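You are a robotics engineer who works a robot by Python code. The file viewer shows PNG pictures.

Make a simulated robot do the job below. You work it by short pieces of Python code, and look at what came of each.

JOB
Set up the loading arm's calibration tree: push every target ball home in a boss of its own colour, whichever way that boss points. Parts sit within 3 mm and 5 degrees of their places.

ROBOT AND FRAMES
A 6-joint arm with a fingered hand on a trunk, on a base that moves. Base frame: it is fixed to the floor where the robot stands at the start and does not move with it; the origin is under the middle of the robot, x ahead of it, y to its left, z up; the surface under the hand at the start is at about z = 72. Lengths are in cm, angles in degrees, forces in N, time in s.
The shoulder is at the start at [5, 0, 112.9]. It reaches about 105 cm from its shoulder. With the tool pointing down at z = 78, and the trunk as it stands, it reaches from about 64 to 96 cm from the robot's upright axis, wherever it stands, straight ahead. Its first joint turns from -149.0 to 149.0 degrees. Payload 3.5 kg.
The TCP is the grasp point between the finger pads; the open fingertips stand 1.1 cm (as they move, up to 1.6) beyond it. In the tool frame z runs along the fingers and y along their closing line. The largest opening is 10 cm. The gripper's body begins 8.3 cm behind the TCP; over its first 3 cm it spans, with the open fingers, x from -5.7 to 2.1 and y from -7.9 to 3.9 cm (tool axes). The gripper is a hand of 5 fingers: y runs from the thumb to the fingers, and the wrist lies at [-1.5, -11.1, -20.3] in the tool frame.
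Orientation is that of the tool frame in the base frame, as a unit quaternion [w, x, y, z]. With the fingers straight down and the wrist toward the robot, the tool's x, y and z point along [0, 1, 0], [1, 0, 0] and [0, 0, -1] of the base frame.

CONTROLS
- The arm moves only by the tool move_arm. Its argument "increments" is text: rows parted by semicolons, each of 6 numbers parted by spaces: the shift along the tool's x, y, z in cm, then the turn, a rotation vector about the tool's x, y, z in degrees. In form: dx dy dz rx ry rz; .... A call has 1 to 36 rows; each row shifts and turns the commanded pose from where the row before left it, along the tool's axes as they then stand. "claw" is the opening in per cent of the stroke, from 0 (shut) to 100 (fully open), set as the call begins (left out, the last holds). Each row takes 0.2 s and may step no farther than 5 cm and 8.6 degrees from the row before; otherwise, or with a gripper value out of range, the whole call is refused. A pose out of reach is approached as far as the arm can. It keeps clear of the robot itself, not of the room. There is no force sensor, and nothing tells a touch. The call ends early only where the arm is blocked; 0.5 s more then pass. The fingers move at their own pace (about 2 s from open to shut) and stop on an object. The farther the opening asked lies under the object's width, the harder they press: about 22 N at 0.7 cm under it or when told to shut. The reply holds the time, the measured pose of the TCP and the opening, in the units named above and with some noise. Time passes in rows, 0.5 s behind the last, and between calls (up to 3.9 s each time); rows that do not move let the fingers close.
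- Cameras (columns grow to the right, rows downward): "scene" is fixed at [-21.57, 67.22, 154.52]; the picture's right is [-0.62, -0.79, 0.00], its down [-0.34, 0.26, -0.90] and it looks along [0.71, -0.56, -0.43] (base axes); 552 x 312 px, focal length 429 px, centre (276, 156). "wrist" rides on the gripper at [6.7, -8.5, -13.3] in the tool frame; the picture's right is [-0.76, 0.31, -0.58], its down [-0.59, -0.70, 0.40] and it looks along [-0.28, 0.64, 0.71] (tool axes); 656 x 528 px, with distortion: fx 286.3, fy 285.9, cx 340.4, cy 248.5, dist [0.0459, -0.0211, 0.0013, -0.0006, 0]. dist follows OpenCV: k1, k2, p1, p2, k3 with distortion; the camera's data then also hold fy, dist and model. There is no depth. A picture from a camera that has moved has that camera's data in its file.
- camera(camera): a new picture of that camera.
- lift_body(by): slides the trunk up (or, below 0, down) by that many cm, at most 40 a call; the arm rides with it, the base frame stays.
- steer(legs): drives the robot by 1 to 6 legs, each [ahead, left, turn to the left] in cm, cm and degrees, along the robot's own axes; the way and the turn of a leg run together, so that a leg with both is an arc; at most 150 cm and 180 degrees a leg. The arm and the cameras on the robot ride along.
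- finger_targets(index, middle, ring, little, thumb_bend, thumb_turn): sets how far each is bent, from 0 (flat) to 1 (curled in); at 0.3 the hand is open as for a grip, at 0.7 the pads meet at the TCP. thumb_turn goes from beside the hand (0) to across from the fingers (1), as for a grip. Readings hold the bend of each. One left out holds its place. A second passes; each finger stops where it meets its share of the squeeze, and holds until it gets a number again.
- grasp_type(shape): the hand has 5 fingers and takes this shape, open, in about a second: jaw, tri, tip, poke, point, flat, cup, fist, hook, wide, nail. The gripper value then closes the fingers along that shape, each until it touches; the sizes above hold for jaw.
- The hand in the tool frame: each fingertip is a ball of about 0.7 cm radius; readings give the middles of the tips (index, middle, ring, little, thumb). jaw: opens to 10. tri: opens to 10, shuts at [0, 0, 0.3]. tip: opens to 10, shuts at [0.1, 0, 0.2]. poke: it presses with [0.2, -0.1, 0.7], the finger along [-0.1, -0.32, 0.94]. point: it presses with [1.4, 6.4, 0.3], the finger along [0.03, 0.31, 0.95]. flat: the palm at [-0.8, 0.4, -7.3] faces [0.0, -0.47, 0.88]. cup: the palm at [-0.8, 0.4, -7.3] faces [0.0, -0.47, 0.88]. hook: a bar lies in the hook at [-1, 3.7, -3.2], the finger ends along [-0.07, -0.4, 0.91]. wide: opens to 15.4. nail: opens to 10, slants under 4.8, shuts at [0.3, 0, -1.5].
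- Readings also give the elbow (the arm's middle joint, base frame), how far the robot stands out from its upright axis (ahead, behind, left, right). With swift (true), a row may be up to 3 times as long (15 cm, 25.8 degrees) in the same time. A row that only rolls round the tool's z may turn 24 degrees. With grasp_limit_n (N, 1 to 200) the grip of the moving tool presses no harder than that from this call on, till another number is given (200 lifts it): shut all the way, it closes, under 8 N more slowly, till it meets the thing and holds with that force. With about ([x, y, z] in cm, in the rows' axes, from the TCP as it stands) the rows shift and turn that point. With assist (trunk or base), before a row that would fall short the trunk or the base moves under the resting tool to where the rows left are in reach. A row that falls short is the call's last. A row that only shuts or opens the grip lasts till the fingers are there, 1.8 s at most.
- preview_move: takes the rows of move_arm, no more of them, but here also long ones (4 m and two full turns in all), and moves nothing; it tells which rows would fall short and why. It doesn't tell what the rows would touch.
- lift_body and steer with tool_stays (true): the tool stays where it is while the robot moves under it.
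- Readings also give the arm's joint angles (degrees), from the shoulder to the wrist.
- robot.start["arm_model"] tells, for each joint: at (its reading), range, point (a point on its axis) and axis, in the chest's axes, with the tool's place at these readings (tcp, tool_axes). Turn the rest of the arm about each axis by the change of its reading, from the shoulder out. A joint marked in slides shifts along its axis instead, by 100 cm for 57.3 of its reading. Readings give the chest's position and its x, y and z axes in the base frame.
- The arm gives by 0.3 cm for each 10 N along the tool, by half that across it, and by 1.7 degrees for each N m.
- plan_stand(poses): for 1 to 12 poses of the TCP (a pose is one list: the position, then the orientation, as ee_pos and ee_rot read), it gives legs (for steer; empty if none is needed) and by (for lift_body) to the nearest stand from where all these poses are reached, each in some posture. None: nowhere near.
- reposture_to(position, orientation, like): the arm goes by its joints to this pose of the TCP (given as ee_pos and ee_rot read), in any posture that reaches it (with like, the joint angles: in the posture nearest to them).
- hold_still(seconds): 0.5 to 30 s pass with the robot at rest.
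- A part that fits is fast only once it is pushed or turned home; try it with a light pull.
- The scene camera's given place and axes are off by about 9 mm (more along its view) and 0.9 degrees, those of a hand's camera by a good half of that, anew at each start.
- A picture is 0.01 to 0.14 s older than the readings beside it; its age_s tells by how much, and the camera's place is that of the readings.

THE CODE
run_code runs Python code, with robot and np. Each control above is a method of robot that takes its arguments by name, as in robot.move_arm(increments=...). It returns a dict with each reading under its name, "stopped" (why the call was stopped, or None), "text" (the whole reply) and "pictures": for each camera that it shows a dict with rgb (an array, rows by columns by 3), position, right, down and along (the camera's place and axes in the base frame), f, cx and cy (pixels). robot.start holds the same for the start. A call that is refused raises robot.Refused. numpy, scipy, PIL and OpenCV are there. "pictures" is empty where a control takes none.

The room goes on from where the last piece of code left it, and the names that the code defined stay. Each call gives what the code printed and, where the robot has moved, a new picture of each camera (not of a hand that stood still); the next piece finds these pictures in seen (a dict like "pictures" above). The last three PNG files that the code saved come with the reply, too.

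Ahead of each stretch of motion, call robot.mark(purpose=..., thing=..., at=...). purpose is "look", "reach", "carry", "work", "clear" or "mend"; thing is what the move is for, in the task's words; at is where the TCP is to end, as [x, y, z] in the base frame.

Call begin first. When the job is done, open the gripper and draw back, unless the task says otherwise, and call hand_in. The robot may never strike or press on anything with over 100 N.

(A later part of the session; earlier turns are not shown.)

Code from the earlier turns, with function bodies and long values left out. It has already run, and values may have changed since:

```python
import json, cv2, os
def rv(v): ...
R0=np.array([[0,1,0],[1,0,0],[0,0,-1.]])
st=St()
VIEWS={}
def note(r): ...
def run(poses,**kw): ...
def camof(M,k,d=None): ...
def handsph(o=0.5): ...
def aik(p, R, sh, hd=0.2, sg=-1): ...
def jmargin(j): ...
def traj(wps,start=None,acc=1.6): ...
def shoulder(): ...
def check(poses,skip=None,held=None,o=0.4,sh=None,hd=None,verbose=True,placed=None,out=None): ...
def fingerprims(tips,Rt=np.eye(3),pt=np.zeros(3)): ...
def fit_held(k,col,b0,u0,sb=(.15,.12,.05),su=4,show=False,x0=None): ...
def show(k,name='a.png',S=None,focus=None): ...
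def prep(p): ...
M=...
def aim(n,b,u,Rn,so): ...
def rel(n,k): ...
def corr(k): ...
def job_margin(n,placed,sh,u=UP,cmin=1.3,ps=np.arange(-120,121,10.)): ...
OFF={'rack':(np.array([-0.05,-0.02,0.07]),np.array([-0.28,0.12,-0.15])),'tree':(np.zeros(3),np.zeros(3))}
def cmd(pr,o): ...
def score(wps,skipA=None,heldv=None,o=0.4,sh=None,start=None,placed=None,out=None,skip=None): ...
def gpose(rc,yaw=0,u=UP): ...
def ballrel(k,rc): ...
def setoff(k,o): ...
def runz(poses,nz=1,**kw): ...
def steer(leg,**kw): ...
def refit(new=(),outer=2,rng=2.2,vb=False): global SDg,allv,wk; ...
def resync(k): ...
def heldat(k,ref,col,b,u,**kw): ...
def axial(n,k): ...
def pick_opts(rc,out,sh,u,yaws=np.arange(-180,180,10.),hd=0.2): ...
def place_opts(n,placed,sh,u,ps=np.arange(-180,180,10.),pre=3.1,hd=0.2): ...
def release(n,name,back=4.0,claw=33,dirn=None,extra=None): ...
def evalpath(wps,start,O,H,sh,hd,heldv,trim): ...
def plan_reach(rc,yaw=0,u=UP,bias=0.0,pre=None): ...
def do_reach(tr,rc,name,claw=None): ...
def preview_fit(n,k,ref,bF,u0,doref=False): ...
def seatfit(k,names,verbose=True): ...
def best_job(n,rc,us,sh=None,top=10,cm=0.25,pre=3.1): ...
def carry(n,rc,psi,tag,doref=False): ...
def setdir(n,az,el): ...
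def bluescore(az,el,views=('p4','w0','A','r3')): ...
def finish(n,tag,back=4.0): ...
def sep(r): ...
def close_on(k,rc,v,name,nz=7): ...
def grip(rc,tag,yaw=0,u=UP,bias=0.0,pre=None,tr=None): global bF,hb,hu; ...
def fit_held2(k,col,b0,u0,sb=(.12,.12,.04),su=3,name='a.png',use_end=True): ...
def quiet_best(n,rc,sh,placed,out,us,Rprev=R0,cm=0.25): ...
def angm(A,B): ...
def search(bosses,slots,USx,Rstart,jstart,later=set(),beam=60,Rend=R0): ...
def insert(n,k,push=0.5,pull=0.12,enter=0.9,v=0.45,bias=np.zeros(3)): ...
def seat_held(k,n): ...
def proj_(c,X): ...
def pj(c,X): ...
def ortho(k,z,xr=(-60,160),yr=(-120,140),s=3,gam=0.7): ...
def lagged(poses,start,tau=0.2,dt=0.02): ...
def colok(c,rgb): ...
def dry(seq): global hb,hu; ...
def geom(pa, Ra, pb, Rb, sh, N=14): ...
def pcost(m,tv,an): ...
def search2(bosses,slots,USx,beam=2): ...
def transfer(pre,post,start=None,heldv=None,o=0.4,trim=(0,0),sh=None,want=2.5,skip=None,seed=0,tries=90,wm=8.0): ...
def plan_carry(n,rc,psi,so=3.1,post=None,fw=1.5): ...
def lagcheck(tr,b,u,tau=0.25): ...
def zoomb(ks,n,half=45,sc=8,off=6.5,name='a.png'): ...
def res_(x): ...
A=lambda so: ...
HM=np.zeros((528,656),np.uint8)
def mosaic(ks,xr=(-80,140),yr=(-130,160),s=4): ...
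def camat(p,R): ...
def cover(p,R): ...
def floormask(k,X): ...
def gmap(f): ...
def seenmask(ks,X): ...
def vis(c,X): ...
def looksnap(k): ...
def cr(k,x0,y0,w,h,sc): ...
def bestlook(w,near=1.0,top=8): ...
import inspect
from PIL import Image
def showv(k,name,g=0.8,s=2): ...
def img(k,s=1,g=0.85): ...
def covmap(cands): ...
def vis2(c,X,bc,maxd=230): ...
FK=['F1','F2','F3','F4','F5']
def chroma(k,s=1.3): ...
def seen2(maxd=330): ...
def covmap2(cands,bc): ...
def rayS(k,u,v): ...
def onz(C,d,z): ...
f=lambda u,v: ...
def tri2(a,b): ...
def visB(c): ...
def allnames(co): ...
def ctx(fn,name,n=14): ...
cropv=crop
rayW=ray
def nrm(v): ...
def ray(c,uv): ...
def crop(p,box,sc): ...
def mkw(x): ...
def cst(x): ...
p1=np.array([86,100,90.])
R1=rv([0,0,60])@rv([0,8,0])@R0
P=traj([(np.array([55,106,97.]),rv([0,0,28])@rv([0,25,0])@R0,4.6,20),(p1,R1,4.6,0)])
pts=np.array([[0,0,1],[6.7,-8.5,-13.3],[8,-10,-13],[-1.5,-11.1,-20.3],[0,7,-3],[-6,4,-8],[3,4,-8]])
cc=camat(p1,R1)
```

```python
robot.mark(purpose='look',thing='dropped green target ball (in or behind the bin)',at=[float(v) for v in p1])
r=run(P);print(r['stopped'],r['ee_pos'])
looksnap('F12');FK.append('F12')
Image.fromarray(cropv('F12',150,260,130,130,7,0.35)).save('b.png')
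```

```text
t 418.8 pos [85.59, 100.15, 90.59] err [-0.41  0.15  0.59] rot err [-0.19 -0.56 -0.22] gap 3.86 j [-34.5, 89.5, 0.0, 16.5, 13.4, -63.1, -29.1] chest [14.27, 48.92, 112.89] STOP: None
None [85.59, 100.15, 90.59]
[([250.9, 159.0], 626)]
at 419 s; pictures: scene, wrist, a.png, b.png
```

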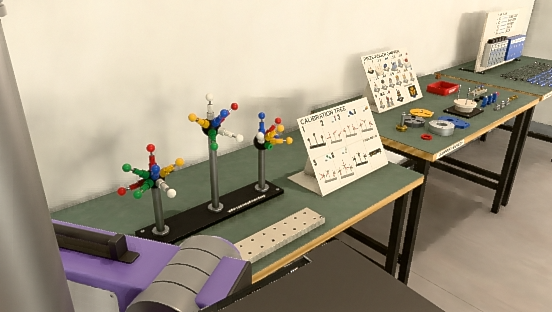

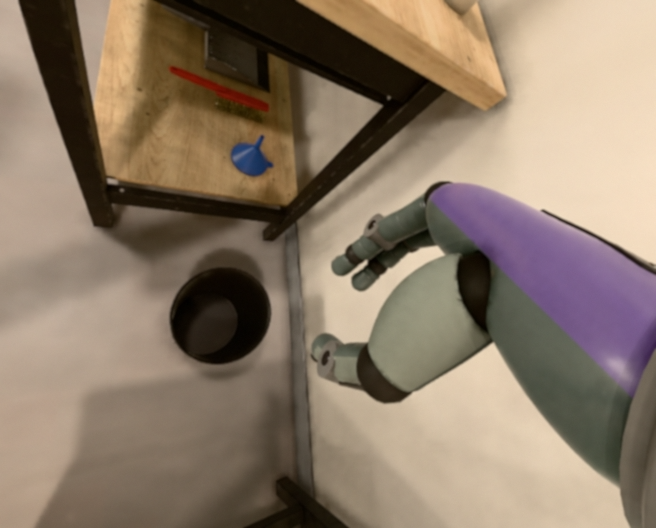

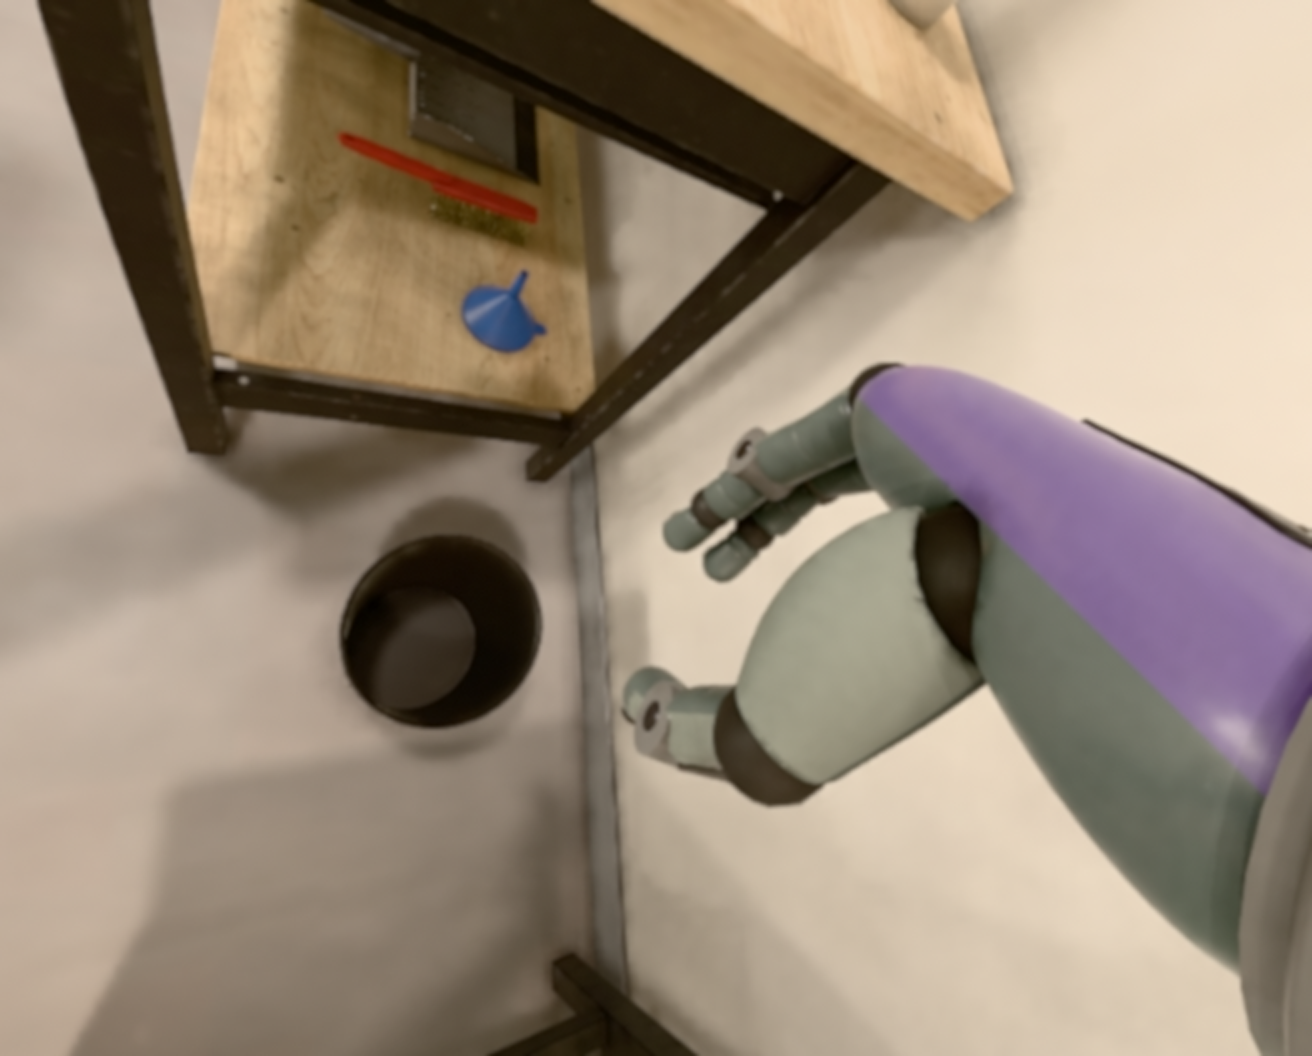

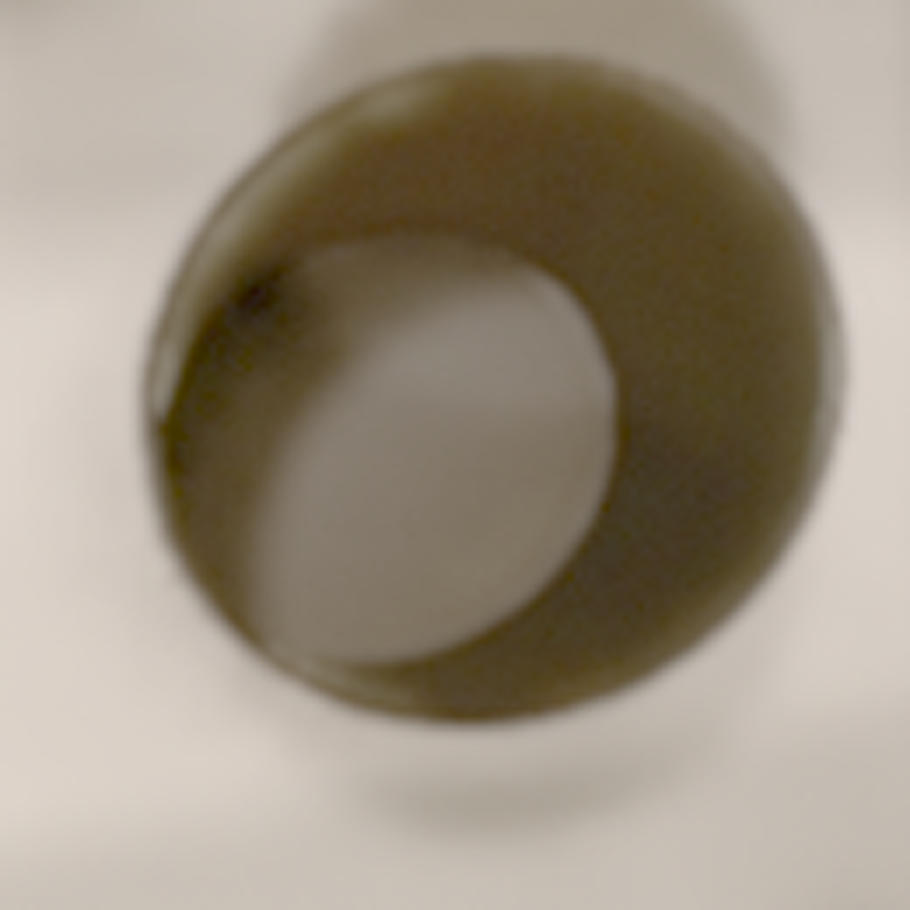

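```python
sh=shoulder()
ux,uy=np.meshgrid(np.arange(62,120,5.),np.arange(140,280,7.));GU=np.c_[ux.ravel(),uy.ravel(),np.full(ux.size,1.2)]
res=[]
for x in (30,38):
  for y in (108,116):
    for yaw in range(30,111,10):
      for pitch in (-10,-20,-30,-40):
        R=rv([0,0,yaw])@rv([0,pitch,0])@R0;p=np.array([x,y,52.])
        m=jmargin(aik(p[None],R[None],sh))[0]
        cc=camat(p-[0,0,40],R);u,v=pj(cc,GU);ok=(u>4)&(v>4)&(u<651)&(v<523);ok[ok]&=HM[v[ok].astype(int),u[ok].astype(int)]==0
        if m>6: res.append((ok.mean()-abs(yaw-60)/2000+pitch/2000,x,y,yaw,pitch,m,cc['position'][2]))
res=np.array(sorted(res,reverse=True));print(res[:10].round(2))
```

```text
[[  0.93  38.   116.    40.   -40.     6.8   16.79]
 [  0.92  30.   116.    40.   -40.     6.87  16.79]
 [  0.89  30.   116.    30.   -40.     8.55  16.79]
 [  0.89  30.   116.    40.   -30.     9.47  19.36]
 [  0.88  38.   116.    50.   -30.     8.46  19.36]
 [  0.87  38.   108.    60.   -20.     6.41  21.7 ]
 [  0.87  30.   108.    50.   -20.     6.45  21.7 ]
 [  0.87  38.   116.    40.   -30.     9.52  19.36]
 [  0.85  30.   116.    50.   -30.     8.18  19.36]
 [  0.85  38.   108.    50.   -20.     6.98  21.7 ]]
at 419 s; pictures: none, as the robot has not moved
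```

```python
p1=np.array([36,116,54.]);R1=rv([0,0,42])@rv([0,-34,0])@R0
P=traj([(np.array([55,103,72.]),rv([0,0,50])@rv([0,-14,0])@R0,4.6,20),(p1,R1,4.6,0)])
J=aik(np.array([p for p,R in P]),np.array([R for p,R in P]),shoulder());print(jmargin(J).round(0))
for p,R in P[::2]:
    Q=p+pts@R.T;print(p.round(0),'max y of hand at x>48: %.0f'%(max([q[1] for q in Q if q[0]>48]+[0])))
assert jmargin(J).min()>5
robot.mark(purpose='look',thing='dropped green target ball (under the left bench)',at=[36.,116.,14.])
r=run(P)
if not r['stopped']:
    r=robot.lift_body(by=-40);st.p=st.p+[0,0,-40];note(r)
looksnap('F13');FK.append('F13')
Image.fromarray(chroma('F13',2)).save('b.png')
```

```text
[15. 22. 33. 38. 32. 25. 18. 11.  5.  3.  5. 11. 14. 12. 10. 10.  9.]
[ 85. 100.  89.] max y of hand at x>48: 106
[ 79. 101.  86.] max y of hand at x>48: 107
[ 71. 101.  82.] max y of hand at x>48: 107
[ 64. 103.  77.] max y of hand at x>48: 108
[ 57. 105.  72.] max y of hand at x>48: 109
[ 50. 107.  67.] max y of hand at x>48: 111
[ 44. 111.  62.] max y of hand at x>48: 107
[ 38. 114.  56.] max y of hand at x>48: 0
[ 36. 116.  54.] max y of hand at x>48: 0
Traceback (most recent call last):
  File "code202", line 6, in <module>
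    assert jmargin(J).min()>5
           ^^^^^^^^^^^^^^^^^^
AssertionError
at 419 s; pictures: none, as the robot has not moved
```

```python
P=traj([(np.array([57,106,66.]),rv([0,0,50])@rv([0,-12,0])@R0,4.6,20),(p1,R1,4.6,0)])
J=aik(np.array([p for p,R in P]),np.array([R for p,R in P]),shoulder());print(jmargin(J).round(0))
ym=max(max([q[1] for q in p+pts@R.T if q[0]>48]+[0]) for p,R in P);print(ym)
assert jmargin(J).min()>5 and ym<117
robot.mark(purpose='look',thing='dropped green target ball (under the left bench)',at=[36.,116.,14.])
r=run(P)
if not r['stopped']:
    r=robot.lift_body(by=-40);st.p=st.p+[0,0,-40];note(r)
looksnap('F13');FK.append('F13')
Image.fromarray(chroma('F13',2)).save('b.png')
```

```text
[15. 20. 28. 36. 32. 26. 19. 13.  7.  3.  3.  8. 14. 12. 10. 10.  9.]
115.20826137943038
Traceback (most recent call last):
  File "code203", line 4, in <module>
    assert jmargin(J).min()>5 and ym<117
           ^^^^^^^^^^^^^^^^^^^^^^^^^^^^^
AssertionError
at 419 s; pictures: none, as the robot has not moved
```

```python
print(np.c_[J.round(0),jmargin(J).round(0)])
```

```text
[[ -34.   88.    0.   16.   14.  -62.  -29.   15.]
 [ -36.   87.    0.   15.   14.  -59.  -28.   20.]
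 [ -37.   84.    0.   14.   14.  -54.  -26.   28.]
 [ -39.   82.    0.   12.   13.  -48.  -23.   36.]
 [ -42.   79.    0.   11.   12.  -42.  -20.   32.]
 [ -44.   75.    0.   10.   11.  -36.  -17.   26.]
 [ -47.   72.    0.    9.    8.  -29.  -11.   19.]
 [ -51.   68.    0.    8.    2.  -23.   -3.   13.]
 [ -54.   65.    0.    7.  -10.  -17.   12.    7.]
 [ -59.   61.    0.    7.  -36.  -13.   40.    3.]
 [ -63.   58.    0.    8.  -70.  -13.   78.    3.]
 [ -68.   55.    0.    8.  -93.  -18.  104.    8.]
 [ -73.   52.    0.    9. -103.  -25.  118.   14.]
 [ -78.   50.    0.   10. -106.  -32.  125.   12.]
 [ -83.   48.    0.   12. -108.  -39.  129.   10.]
 [ -86.   48.    0.   13. -108.  -43.  132.   10.]
 [ -87.   47.    0.   13. -108.  -45.  132.    9.]]
at 419 s; pictures: none, as the robot has not moved
```

```python
bst=None
for vy in (20,35,50):
  for vp in (0,-8,8):
    for fy_,fp_ in ((42,-34),(50,-28),(55,-22)):
      R1=rv([0,0,fy_])@rv([0,fp_,0])@R0
      P=traj([(np.array([53,106,67.]),rv([0,0,vy])@rv([0,vp,0])@R0,4.6,20),(p1,R1,4.6,0)])
      J=aik(np.array([p for p,R in P]),np.array([R for p,R in P]),shoulder())
      print(vy,vp,fy_,fp_,len(P),jmargin(J).min().round(1),np.abs(np.diff(J,axis=0)).max().round(0),J[-1].round(0))
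```

```text
20 0 42 -34 17 9.2 15.0 [ -87.   47.    0.   13. -108.  -45.  132.]
20 0 50 -28 17 10.1 14.0 [ -84.   48.    0.   12. -110.  -33.  130.]
20 0 55 -22 17 11.7 15.0 [ -81.   50.    0.   12. -105.  -23.  121.]
20 -8 42 -34 17 9.2 15.0 [ -87.   47.    0.   13. -108.  -45.  132.]
20 -8 50 -28 17 10.1 13.0 [ -84.   48.    0.   12. -110.  -33.  130.]
20 -8 55 -22 17 11.7 13.0 [ -81.   50.    0.   12. -105.  -23.  121.]
20 8 42 -34 17 9.2 17.0 [ -87.   47.    0.   13. -108.  -45.  132.]
20 8 50 -28 17 10.1 18.0 [ -84.   48.    0.   12. -110.  -33.  130.]
20 8 55 -22 17 11.7 19.0 [ -81.   50.    0.   12. -105.  -23.  121.]
35 0 42 -34 17 9.2 20.0 [ -87.   47.    0.   13. -108.  -45.  132.]
35 0 50 -28 17 10.1 19.0 [ -84.   48.    0.   12. -110.  -33.  130.]
35 0 55 -22 17 10.8 17.0 [ -81.   50.    0.   12. -105.  -23.  121.]
35 -8 42 -34 17 9.2 20.0 [ -87.   47.    0.   13. -108.  -45.  132.]
35 -8 50 -28 17 10.1 18.0 [ -84.   48.    0.   12. -110.  -33.  130.]
35 -8 55 -22 17 11.2 15.0 [ -81.   50.    0.   12. -105.  -23.  121.]
35 8 42 -34 17 9.2 22.0 [ -87.   47.    0.   13. -108.  -45.  132.]
35 8 50 -28 17 10.1 22.0 [ -84.   48.    0.   12. -110.  -33.  130.]
35 8 55 -22 17 10.6 21.0 [ -81.   50.    0.   12. -105.  -23.  121.]
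50 0 42 -34 17 9.1 29.0 [ -87.   47.    0.   13. -108.  -45.  132.]
50 0 50 -28 17 7.3 29.0 [ -84.   48.    0.   12. -110.  -33.  130.]
50 0 55 -22 17 5.9 26.0 [ -81.   50.    0.   12. -105.  -23.  121.]
50 -8 42 -34 17 5.7 31.0 [ -87.   47.    0.   13. -108.  -45.  132.]
50 -8 50 -28 17 4.7 29.0 [ -84.   48.    0.   12. -110.  -33.  130.]
50 -8 55 -22 17 4.0 25.0 [ -81.   50.    0.   12. -105.  -23.  121.]
50 8 42 -34 17 9.2 30.0 [ -87.   47.    0.   13. -108.  -45.  132.]
50 8 50 -28 17 8.6 30.0 [ -84.   48.    0.   12. -110.  -33.  130.]
50 8 55 -22 17 6.8 28.0 [ -81.   50.    0.   12. -105.  -23.  121.]
at 419 s; pictures: none, as the robot has not moved
```

```python
R1=rv([0,0,44])@rv([0,-33,0])@R0
P=traj([(np.array([53,106,67.]),rv([0,0,28])@rv([0,-8,0])@R0,4.6,20),(p1,R1,4.6,0)])
J=aik(np.array([p for p,R in P]),np.array([R for p,R in P]),shoulder())
ym=max(max([q[1] for q in p+pts@R.T if q[0]>48]+[0]) for p,R in P);print(ym,jmargin(J).min())
assert jmargin(J).min()>5 and ym<118
robot.mark(purpose='look',thing='dropped green target ball (under the left bench)',at=[36.,116.,14.])
r=run(P)
if not r['stopped']:
    r=robot.lift_body(by=-40);st.p=st.p+[0,0,-40];note(r)
looksnap('F13');FK.append('F13')
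Image.fromarray(chroma('F13',2)).save('b.png')
```

```text
114.37270035267984 9.276467662562574
t 423.2 pos [35.92, 116.09, 54.08] err [-0.08  0.09  0.08] rot err [-0.58 -0.11 -0.56] gap 3.86 j [-86.7, 47.4, 0.0, 13.0, -109.6, -42.3, 132.3] chest [14.05, 48.97, 112.92] STOP: None
t 428.4 pos [35.85, 115.91, 14.07] err [-0.15 -0.09  0.07] rot err [-0.54 -0.01 -0.53] gap 3.86 j [-86.6, 47.3, 0.0, 13.0, -109.7, -42.3, 132.4] chest [14.2, 48.91, 72.96] STOP: None
[([398.2, 171.8], 6), ([263.5, 183.8], 55), ([272.4, 192.0], 69)]
at 428 s; pictures: scene, wrist, a.png, b.png
```

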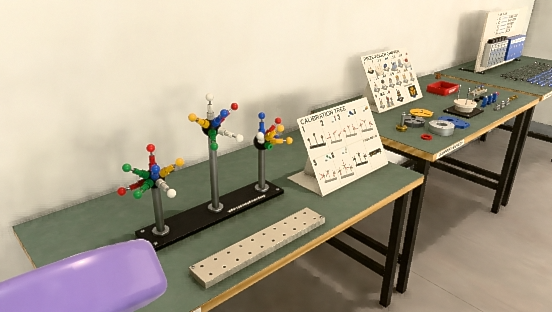

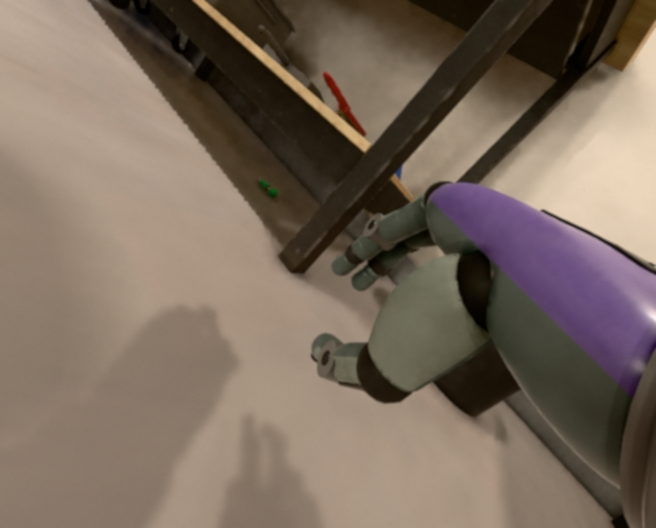

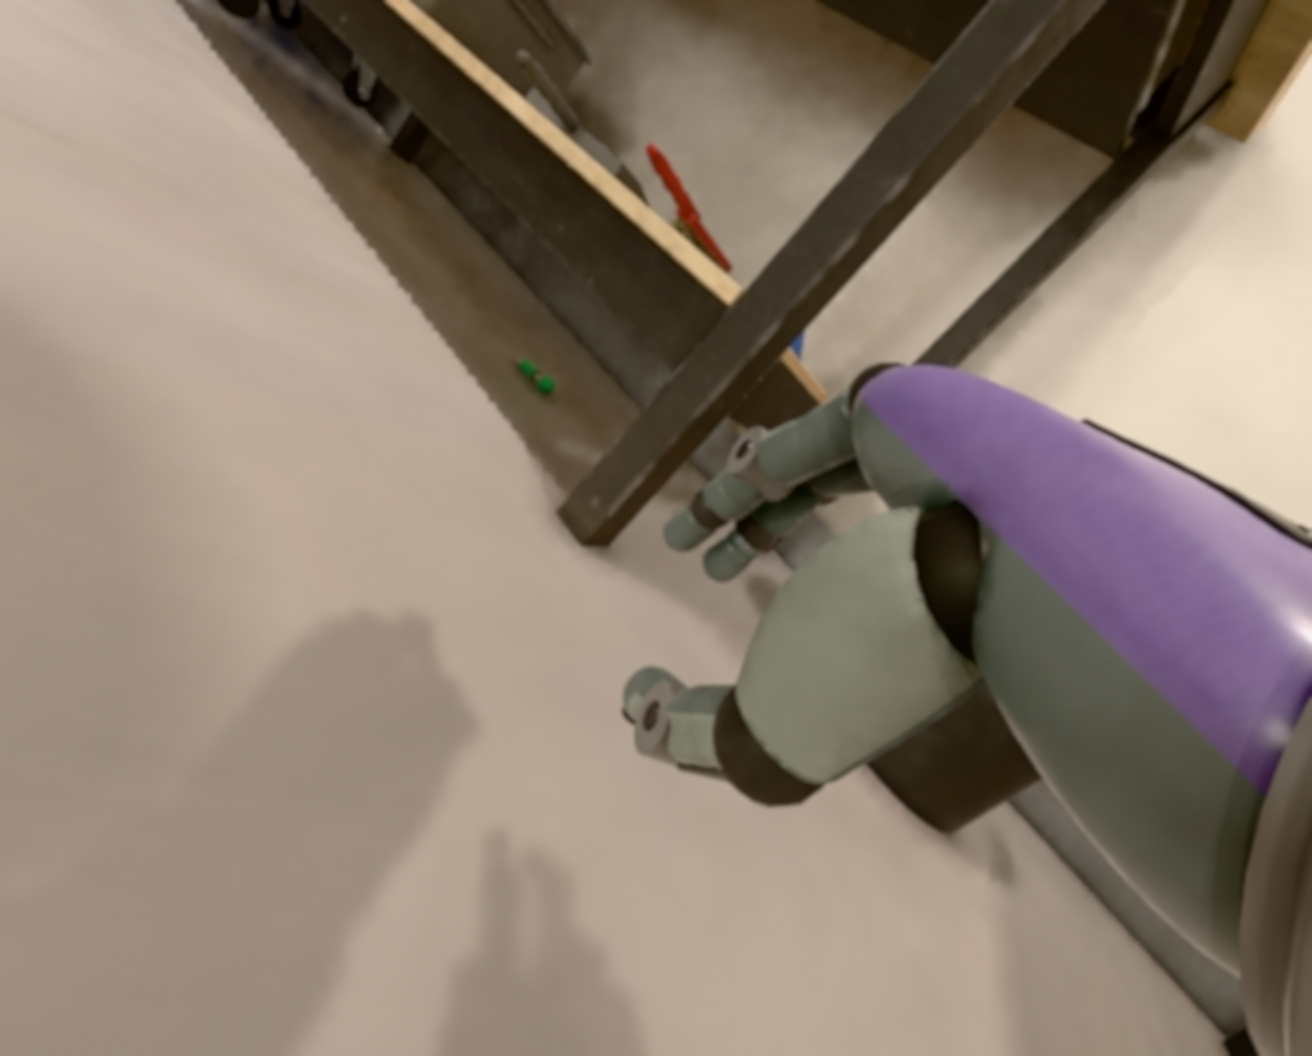

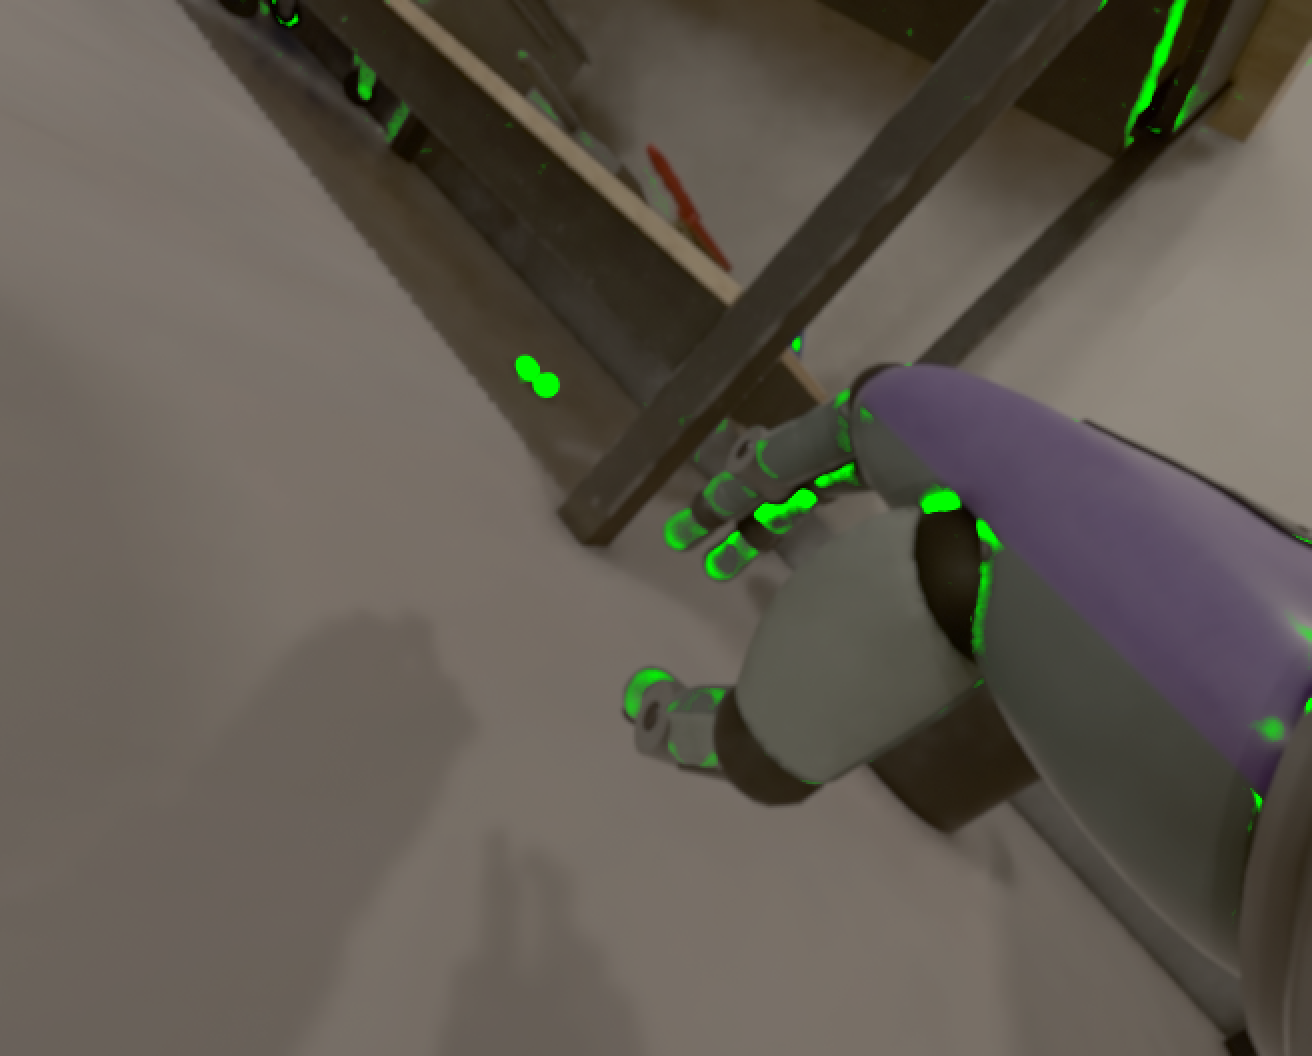

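```python
Image.fromarray(cropv('F13',240,165,55,45,20,0.6)).save('a.png')
Image.fromarray(cropv('F13',130,0,320,290,5,0.5)).save('b.png')
C_,d_=rayW('F13',272.6,192.2);print('cam',C_.round(1),'ball',onz(C_,d_,1.22).round(1),'dist',np.linalg.norm(onz(C_,d_,1.22)-C_))
print('collar',onz(*rayW('F13',263.3,183.6),0.9).round(1))
for uv in ((278,256),(292,273),(303,272)): print('leg foot',onz(*rayW('F13',*uv),0).round(1))
print(VIEWS['F13']['ee'],camof(M,'F13')['tp'],OFF)
```

```text
cam [ 20.5 110.8  20.5] ball [ 75.5 164.9   1.2] dist 79.51521829080464
collar [ 74.9 168.8   0.9]
leg foot [ 59.7 138.9   0. ]
leg foot [ 60.3 134.7   0. ]
leg foot [ 64.1 135.4   0. ]
[ 35.85 115.91  14.07] [ 35.85 115.91  14.07] {'rack': (array([-0.051, -0.008, -0.021]), array([-0.301, -0.135,  0.075])), 'tree': (array([ 0.176, -0.047,  0.081]), array([-0.028,  0.164,  0.339]))}
at 428 s; pictures: a.png, b.png
```

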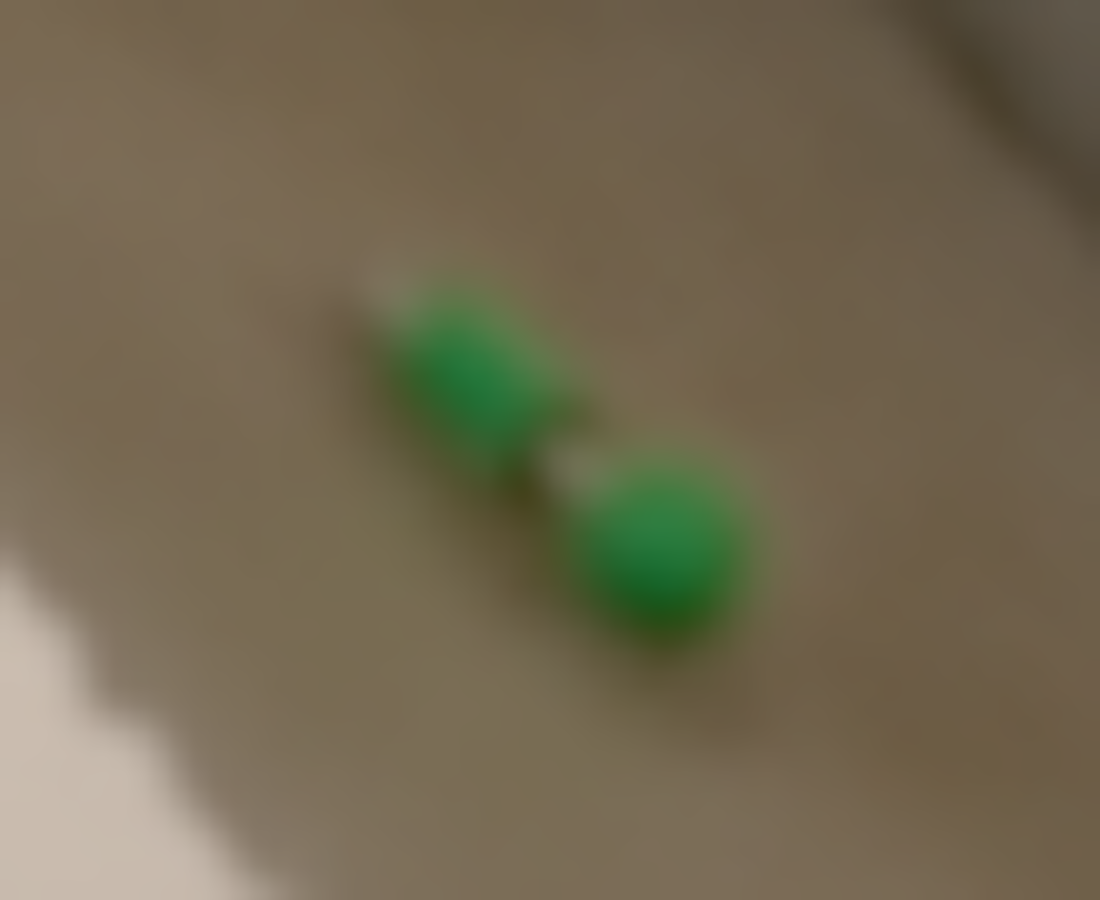

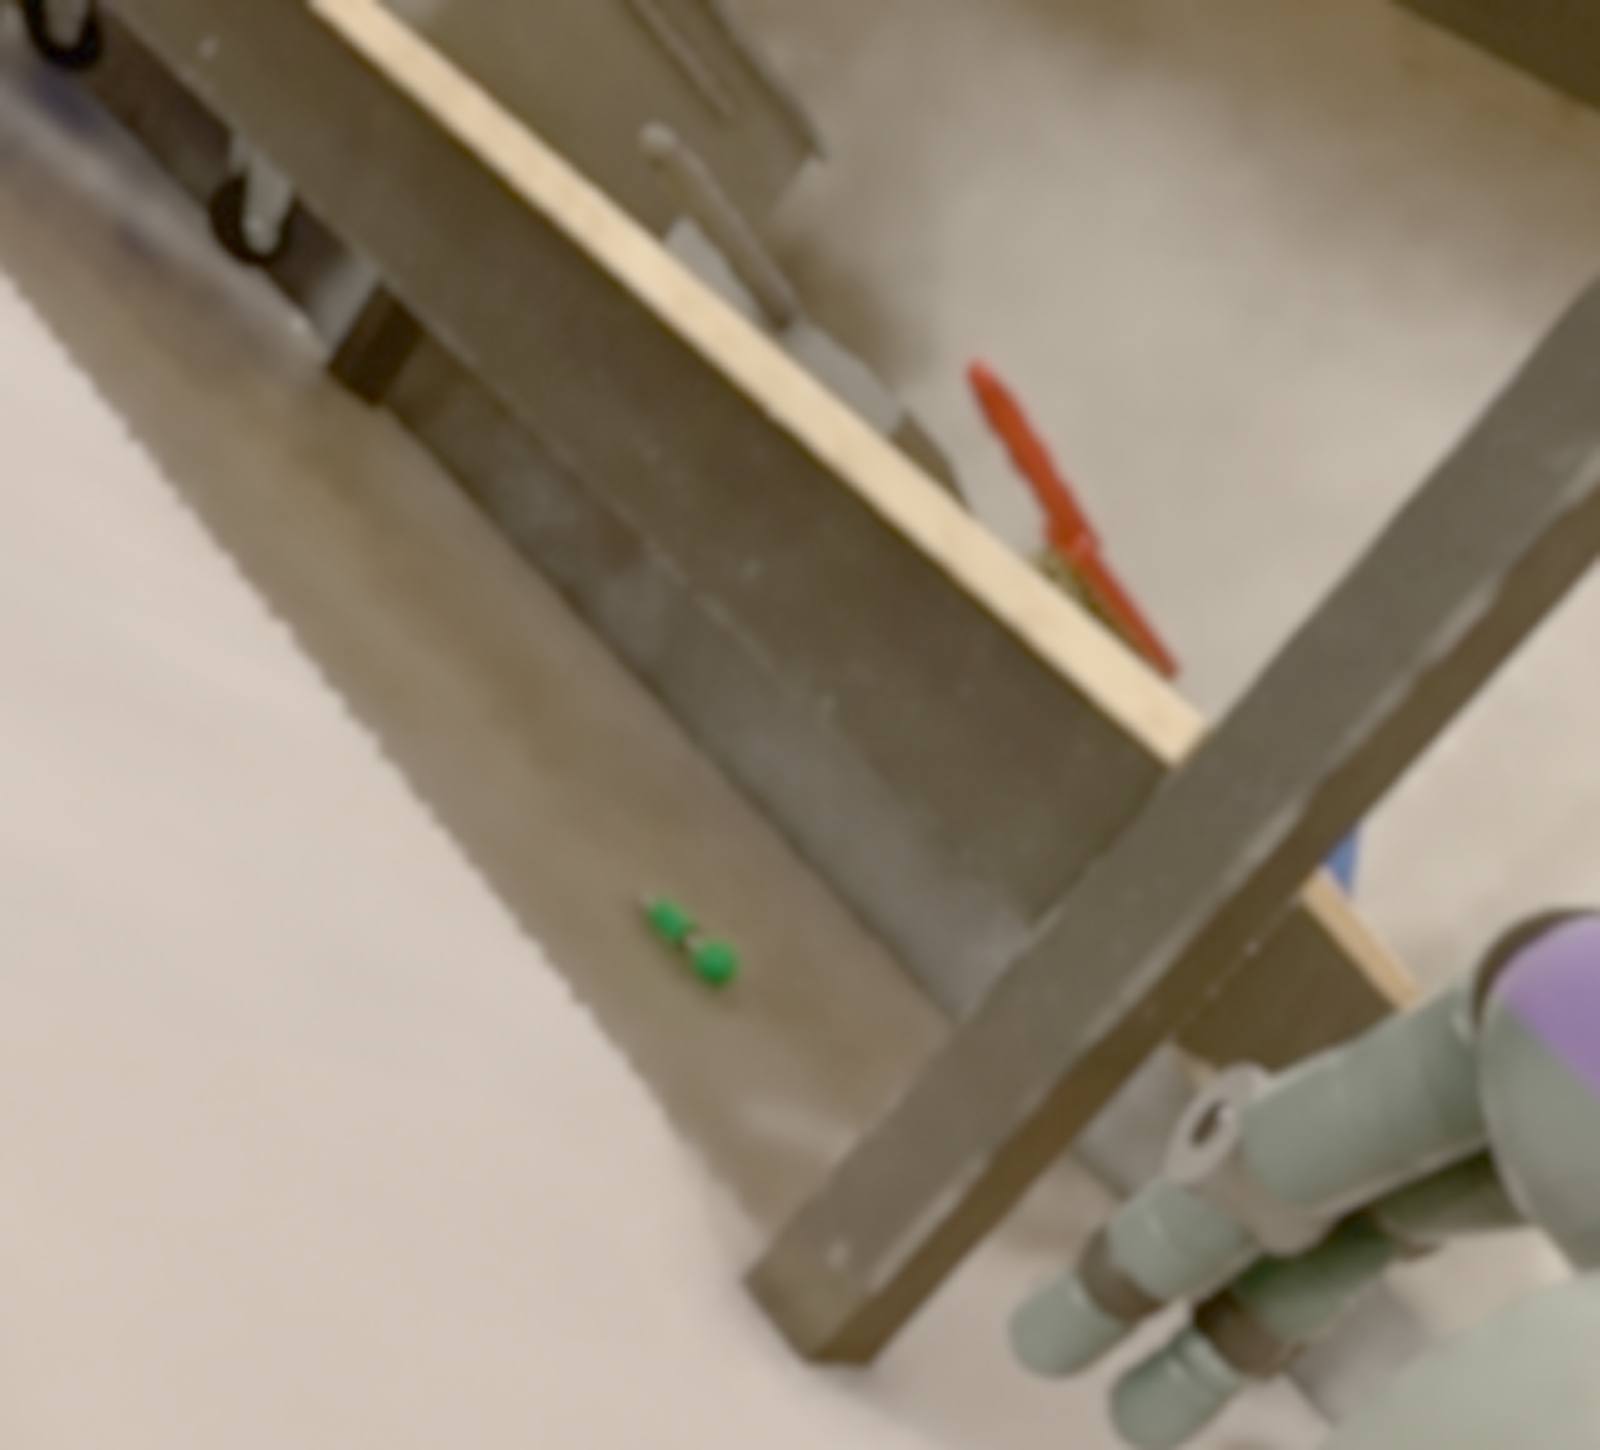

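```python
A0=np.array([59.7,138.9,0]);B0=np.array([50.6,275,0])
for k_,uv in (('F7',(339,199)),('F7',(320,322))): print(onz(*rayW(k_,*uv),0).round(1))
def onplane(C,d,P0,n): return C+d*((P0-C)@n)/(d@n)
ey=nrm(B0-A0);exn=np.array([ey[1],-ey[0],0]);print(exn)
fb=lambda u,v:(130+(u+.5)/5-.5,(v+.5)/5-.5)
for nm,uv in (('rail low',(1030,918)),('rail low',(700,597)),('rail low',(380,277)),('rail low',(160,65)),('rail top',(1165,765)),('rail top',(740,385)),('rail top',(315,8)),('shelf top',(1205,720)),('shelf top',(370,3))):
    print(nm,[onplane(*rayW('F13',*fb(*uv)),A0+exn*o,exn).round(1) for o in (0,1)])
for uv in ((1185,1045),(1305,900),(1335,880)):
    print('side rail',onplane(*rayW('F13',*fb(*uv)),np.array([64.1,135.4,0]),ey).round(1))
print('rear leg foot',onz(*rayW('F13',*fb(375,405)),0).round(1),'skirting',onz(*rayW('F13',*fb(700,742)),0).round(1))
print('shelf front edge F11',[onz(*rayW('F11',*uv),22).round(1) for uv in ((147,0),(277,101))])
print('bench top corner F12',[onz(*rayW('F12',*uv),z).round(1) for uv in ((506,95),(315,0)) for z in (84,88,92)])
print('H',handsph(0.4))
```

```text
[ 49.2 274.8   0. ]
[ 59.5 136.7   0. ]
[0.998 0.067 0.   ]
rail low [array([ 59.7, 139.6,  16.4]), array([ 60.6, 140.3,  16.3])]
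rail low [array([ 58.3, 160.1,  16.1]), array([ 59.2, 161.3,  16. ])]
rail low [array([ 56.5, 187.4,  16.1]), array([ 57.3, 189.3,  16. ])]
rail low [array([ 54.8, 212.6,  15.8]), array([ 55.6, 215.1,  15.7])]
rail top [array([ 59.7, 139.4,  22.8]), array([ 60.6, 140.1,  22.9])]
rail top [array([ 58. , 164.8,  22.9]), array([ 58.9, 166.1,  23. ])]
rail top [array([ 55.4, 202.8,  23. ]), array([ 56.3, 205. ,  23. ])]
shelf top [array([ 59.7, 139.4,  24.7]), array([ 60.6, 140. ,  24.8])]
shelf top [array([ 55.7, 199. ,  24.7]), array([ 56.5, 201.2,  24.8])]
side rail [ 66.2 135.5  16.4]
side rail [ 65.4 135.5  22.9]
side rail [ 66.2 135.5  24. ]
rear leg foot [106.8 282.3   0. ] skirting [115.2 222.6   0. ]
shelf front edge F11 [array([ 56.5, 176.8,  22. ]), array([ 59.4, 139.4,  22. ])]
bench top corner F12 [array([135.2, 148.7,  84. ]), array([124., 139.,  88.]), array([112.7, 129.3,  92. ]), array([ 87.9, 138.1,  84. ]), array([ 85.6, 130.4,  88. ]), array([ 83.4, 122.8,  92. ])]
H [[  0.92    2.15    0.4     0.7  ]
 [  0.92    2.425  -0.25    0.71 ]
 [  0.92    2.7    -0.9     0.72 ]
 [  0.92    2.7    -0.9     0.75 ]
 [  0.987   2.893  -1.667   0.883]
 [  1.053   3.087  -2.433   1.017]
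 [  1.12    3.28   -3.2     1.15 ]
 [  1.12    3.28   -3.2     1.1  ]
 [  1.14    3.024  -4.16    1.14 ]
 [  1.16    2.768  -5.12    1.18 ]
 [  1.18    2.512  -6.08    1.22 ]
 [  1.2     2.256  -7.04    1.26 ]
 [  1.22    2.     -8.      1.3  ]
 [ -0.88    2.15    0.4     0.7  ]
 [ -0.88    2.425  -0.25    0.71 ]
 [ -0.88    2.7    -0.9     0.72 ]
 [ -0.88    2.7    -0.9     0.75 ]
 [ -0.88    2.893  -1.667   0.883]
 [ -0.88    3.087  -2.433   1.017]
 [ -0.88    3.28   -3.2     1.15 ]
 [ -0.88    3.28   -3.2     1.1  ]
 [ -0.88    3.024  -4.16    1.14 ]
 [ -0.88    2.768  -5.12    1.18 ]
 [ -0.88    2.512  -6.08    1.22 ]
 [ -0.88    2.256  -7.04    1.26 ]
 [ -0.88    2.     -8.      1.3  ]
 [  0.05   -2.35    0.4     0.78 ]
 [  0.1    -2.975  -0.275   0.89 ]
 [  0.15   -3.6    -0.95    1.   ]
 [  0.15   -3.6    -0.95    1.   ]
 [  0.163  -3.86   -1.912   1.025]
 [  0.175  -4.12   -2.875   1.05 ]
 [  0.188  -4.38   -3.837   1.075]
 [  0.2    -4.64   -4.8     1.1  ]
 [  0.2    -4.64   -4.8     1.3  ]
 [  0.067  -4.527  -6.033   1.533]
 [ -0.067  -4.413  -7.267   1.767]
 [ -0.2    -4.3    -8.5     2.   ]
 [ -2.27   -1.73   -4.25    0.7  ]
 [ -2.38   -1.153  -3.933   0.733]
 [ -2.49   -0.577  -3.617   0.767]
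 [ -2.6     0.     -3.3     0.8  ]
 [ -2.6     0.     -3.3     0.85 ]
 [ -2.7     0.8    -3.65    0.975]
 [ -2.8     1.6    -4.      1.1  ]
 [ -2.8     1.6    -4.      1.1  ]
 [ -2.8     1.7    -5.      1.125]
 [ -2.8     1.8    -6.      1.15 ]
 [ -2.8     1.9    -7.      1.175]
 [ -2.8     2.     -8.      1.2  ]
 [ -3.3    -1.7    -4.9     0.7  ]
 [ -3.5    -1.2    -4.6     0.733]
 [ -3.7    -0.7    -4.3     0.767]
 [ -3.9    -0.2    -4.      0.8  ]
 [ -3.9    -0.2    -4.      0.85 ]
 [ -4.1     0.45   -4.4     0.95 ]
 [ -4.3     1.1    -4.8     1.05 ]
 [ -4.3     1.1    -4.8     1.05 ]
 [ -4.375   1.15   -5.675   1.075]
 [ -4.45    1.2    -6.55    1.1  ]
 [ -4.525   1.25   -7.425   1.125]
 [ -4.6     1.3    -8.3     1.15 ]
 [  0.2     1.5    -8.8     1.9  ]
 [  0.115   0.125  -9.675   2.   ]
 [  0.03   -1.25  -10.55    2.1  ]
 [ -0.055  -2.625 -11.425   2.2  ]
 [ -0.14   -4.    -12.3     2.3  ]
 [  0.2    -1.     -9.5     1.8  ]
 [  0.2    -2.6    -9.767   1.9  ]
 [  0.2    -4.2   -10.033   2.   ]
 [  0.2    -5.8   -10.3     2.1  ]
 [ -1.8     1.5    -8.8     1.9  ]
 [ -1.785   0.125  -9.675   2.   ]
 [ -1.77   -1.25  -10.55    2.1  ]
 [ -1.755  -2.625 -11.425   2.2  ]
 [ -1.74   -4.    -12.3     2.3  ]
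 [ -1.8    -1.     -9.5     1.8  ]
 [ -1.8    -2.6    -9.767   1.9  ]
 [ -1.8    -4.2   -10.033   2.   ]
 [ -1.8    -5.8   -10.3     2.1  ]
 [ -3.8     1.5    -8.8     1.9  ]
 [ -3.685   0.125  -9.675   2.   ]
 [ -3.57   -1.25  -10.55    2.1  ]
 [ -3.455  -2.625 -11.425   2.2  ]
 [ -3.34   -4.    -12.3     2.3  ]
 [ -3.8    -1.     -9.5     1.8  ]
 [ -3.8    -2.6    -9.767   1.9  ]
 [ -3.8    -4.2   -10.033   2.   ]
 [ -3.8    -5.8   -10.3     2.1  ]
 [ -1.5    -6.6   -14.3     3.5  ]
 [ -1.5    -8.5   -17.      4.2  ]
 [ -1.5   -11.1   -20.3     5.3  ]
 [  7.3    -9.    -14.      2.   ]
 [  4.     -8.8   -15.      1.2  ]]
at 428 s; pictures: none, as the robot has not moved
```

```python
HA=nrm([0,0.602,0.798]);WTv=np.array([-1.5,-11.1,-20.3])
def wristgeo(p,R,sh_):
    W=p+R@WTv;bm=nrm(W-sh_);ha=R@HA;a6=nrm(np.cross(bm,ha));return W,bm,ha,a6
def cylpts(c0,ax,rad,h0,h1,n=40):
    a_=nrm(np.cross(ax,[0.3,0.5,0.81]));b_=np.cross(ax,a_);t_=np.linspace(0,2*np.pi,n,endpoint=False)[:,None]
    ring=rad*(np.cos(t_)*a_+np.sin(t_)*b_);return np.vstack([c0+ax*h0+ring,c0+ax*h1+ring])
tl=[]
for k_ in ['r18','r16','L1','F10','F8','p17']:
    cs=camof(M,k_+'_s');V_=VIEWS[k_];shv=V_['chest']+[5,0,0];W,bm,ha,a6=wristgeo(V_['ee'],V_['eR'],shv)
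    u_,v_=pj(cs,W[None]);hw=int(13*429/np.linalg.norm(W-cs['position']));x0=int(u_[0]-hw);y0=int(v_[0]-hw);sc=600/(2*hw)
    im_=np.array(Image.fromarray(np.clip(VIEWS[k_+'_s']['rgb'],0,255).astype(np.uint8)).crop((x0,y0,x0+2*hw,y0+2*hw)).resize((600,600),Image.BICUBIC))
    for Q,col_ in ((cylpts(W,a6,3.8,-4.5,4.5),(255,0,0)),(cylpts(W,ha,3.6,6.5,8.5),(0,255,255)),(W[None],(255,255,0))):
        uu,vv=pj(cs,Q)
        for a_,b_ in zip(uu,vv): cv2.circle(im_,(int((a_-x0+.5)*sc),int((b_-y0+.5)*sc)),2,col_,-1)
    tl.append(im_)
Image.fromarray(np.vstack([np.hstack(tl[:3]),np.hstack(tl[3:])])).save('a.png')
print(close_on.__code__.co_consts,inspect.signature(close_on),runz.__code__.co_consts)
```

```text
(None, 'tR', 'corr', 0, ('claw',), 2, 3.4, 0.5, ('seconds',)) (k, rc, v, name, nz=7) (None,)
at 428 s; pictures: a.png
```

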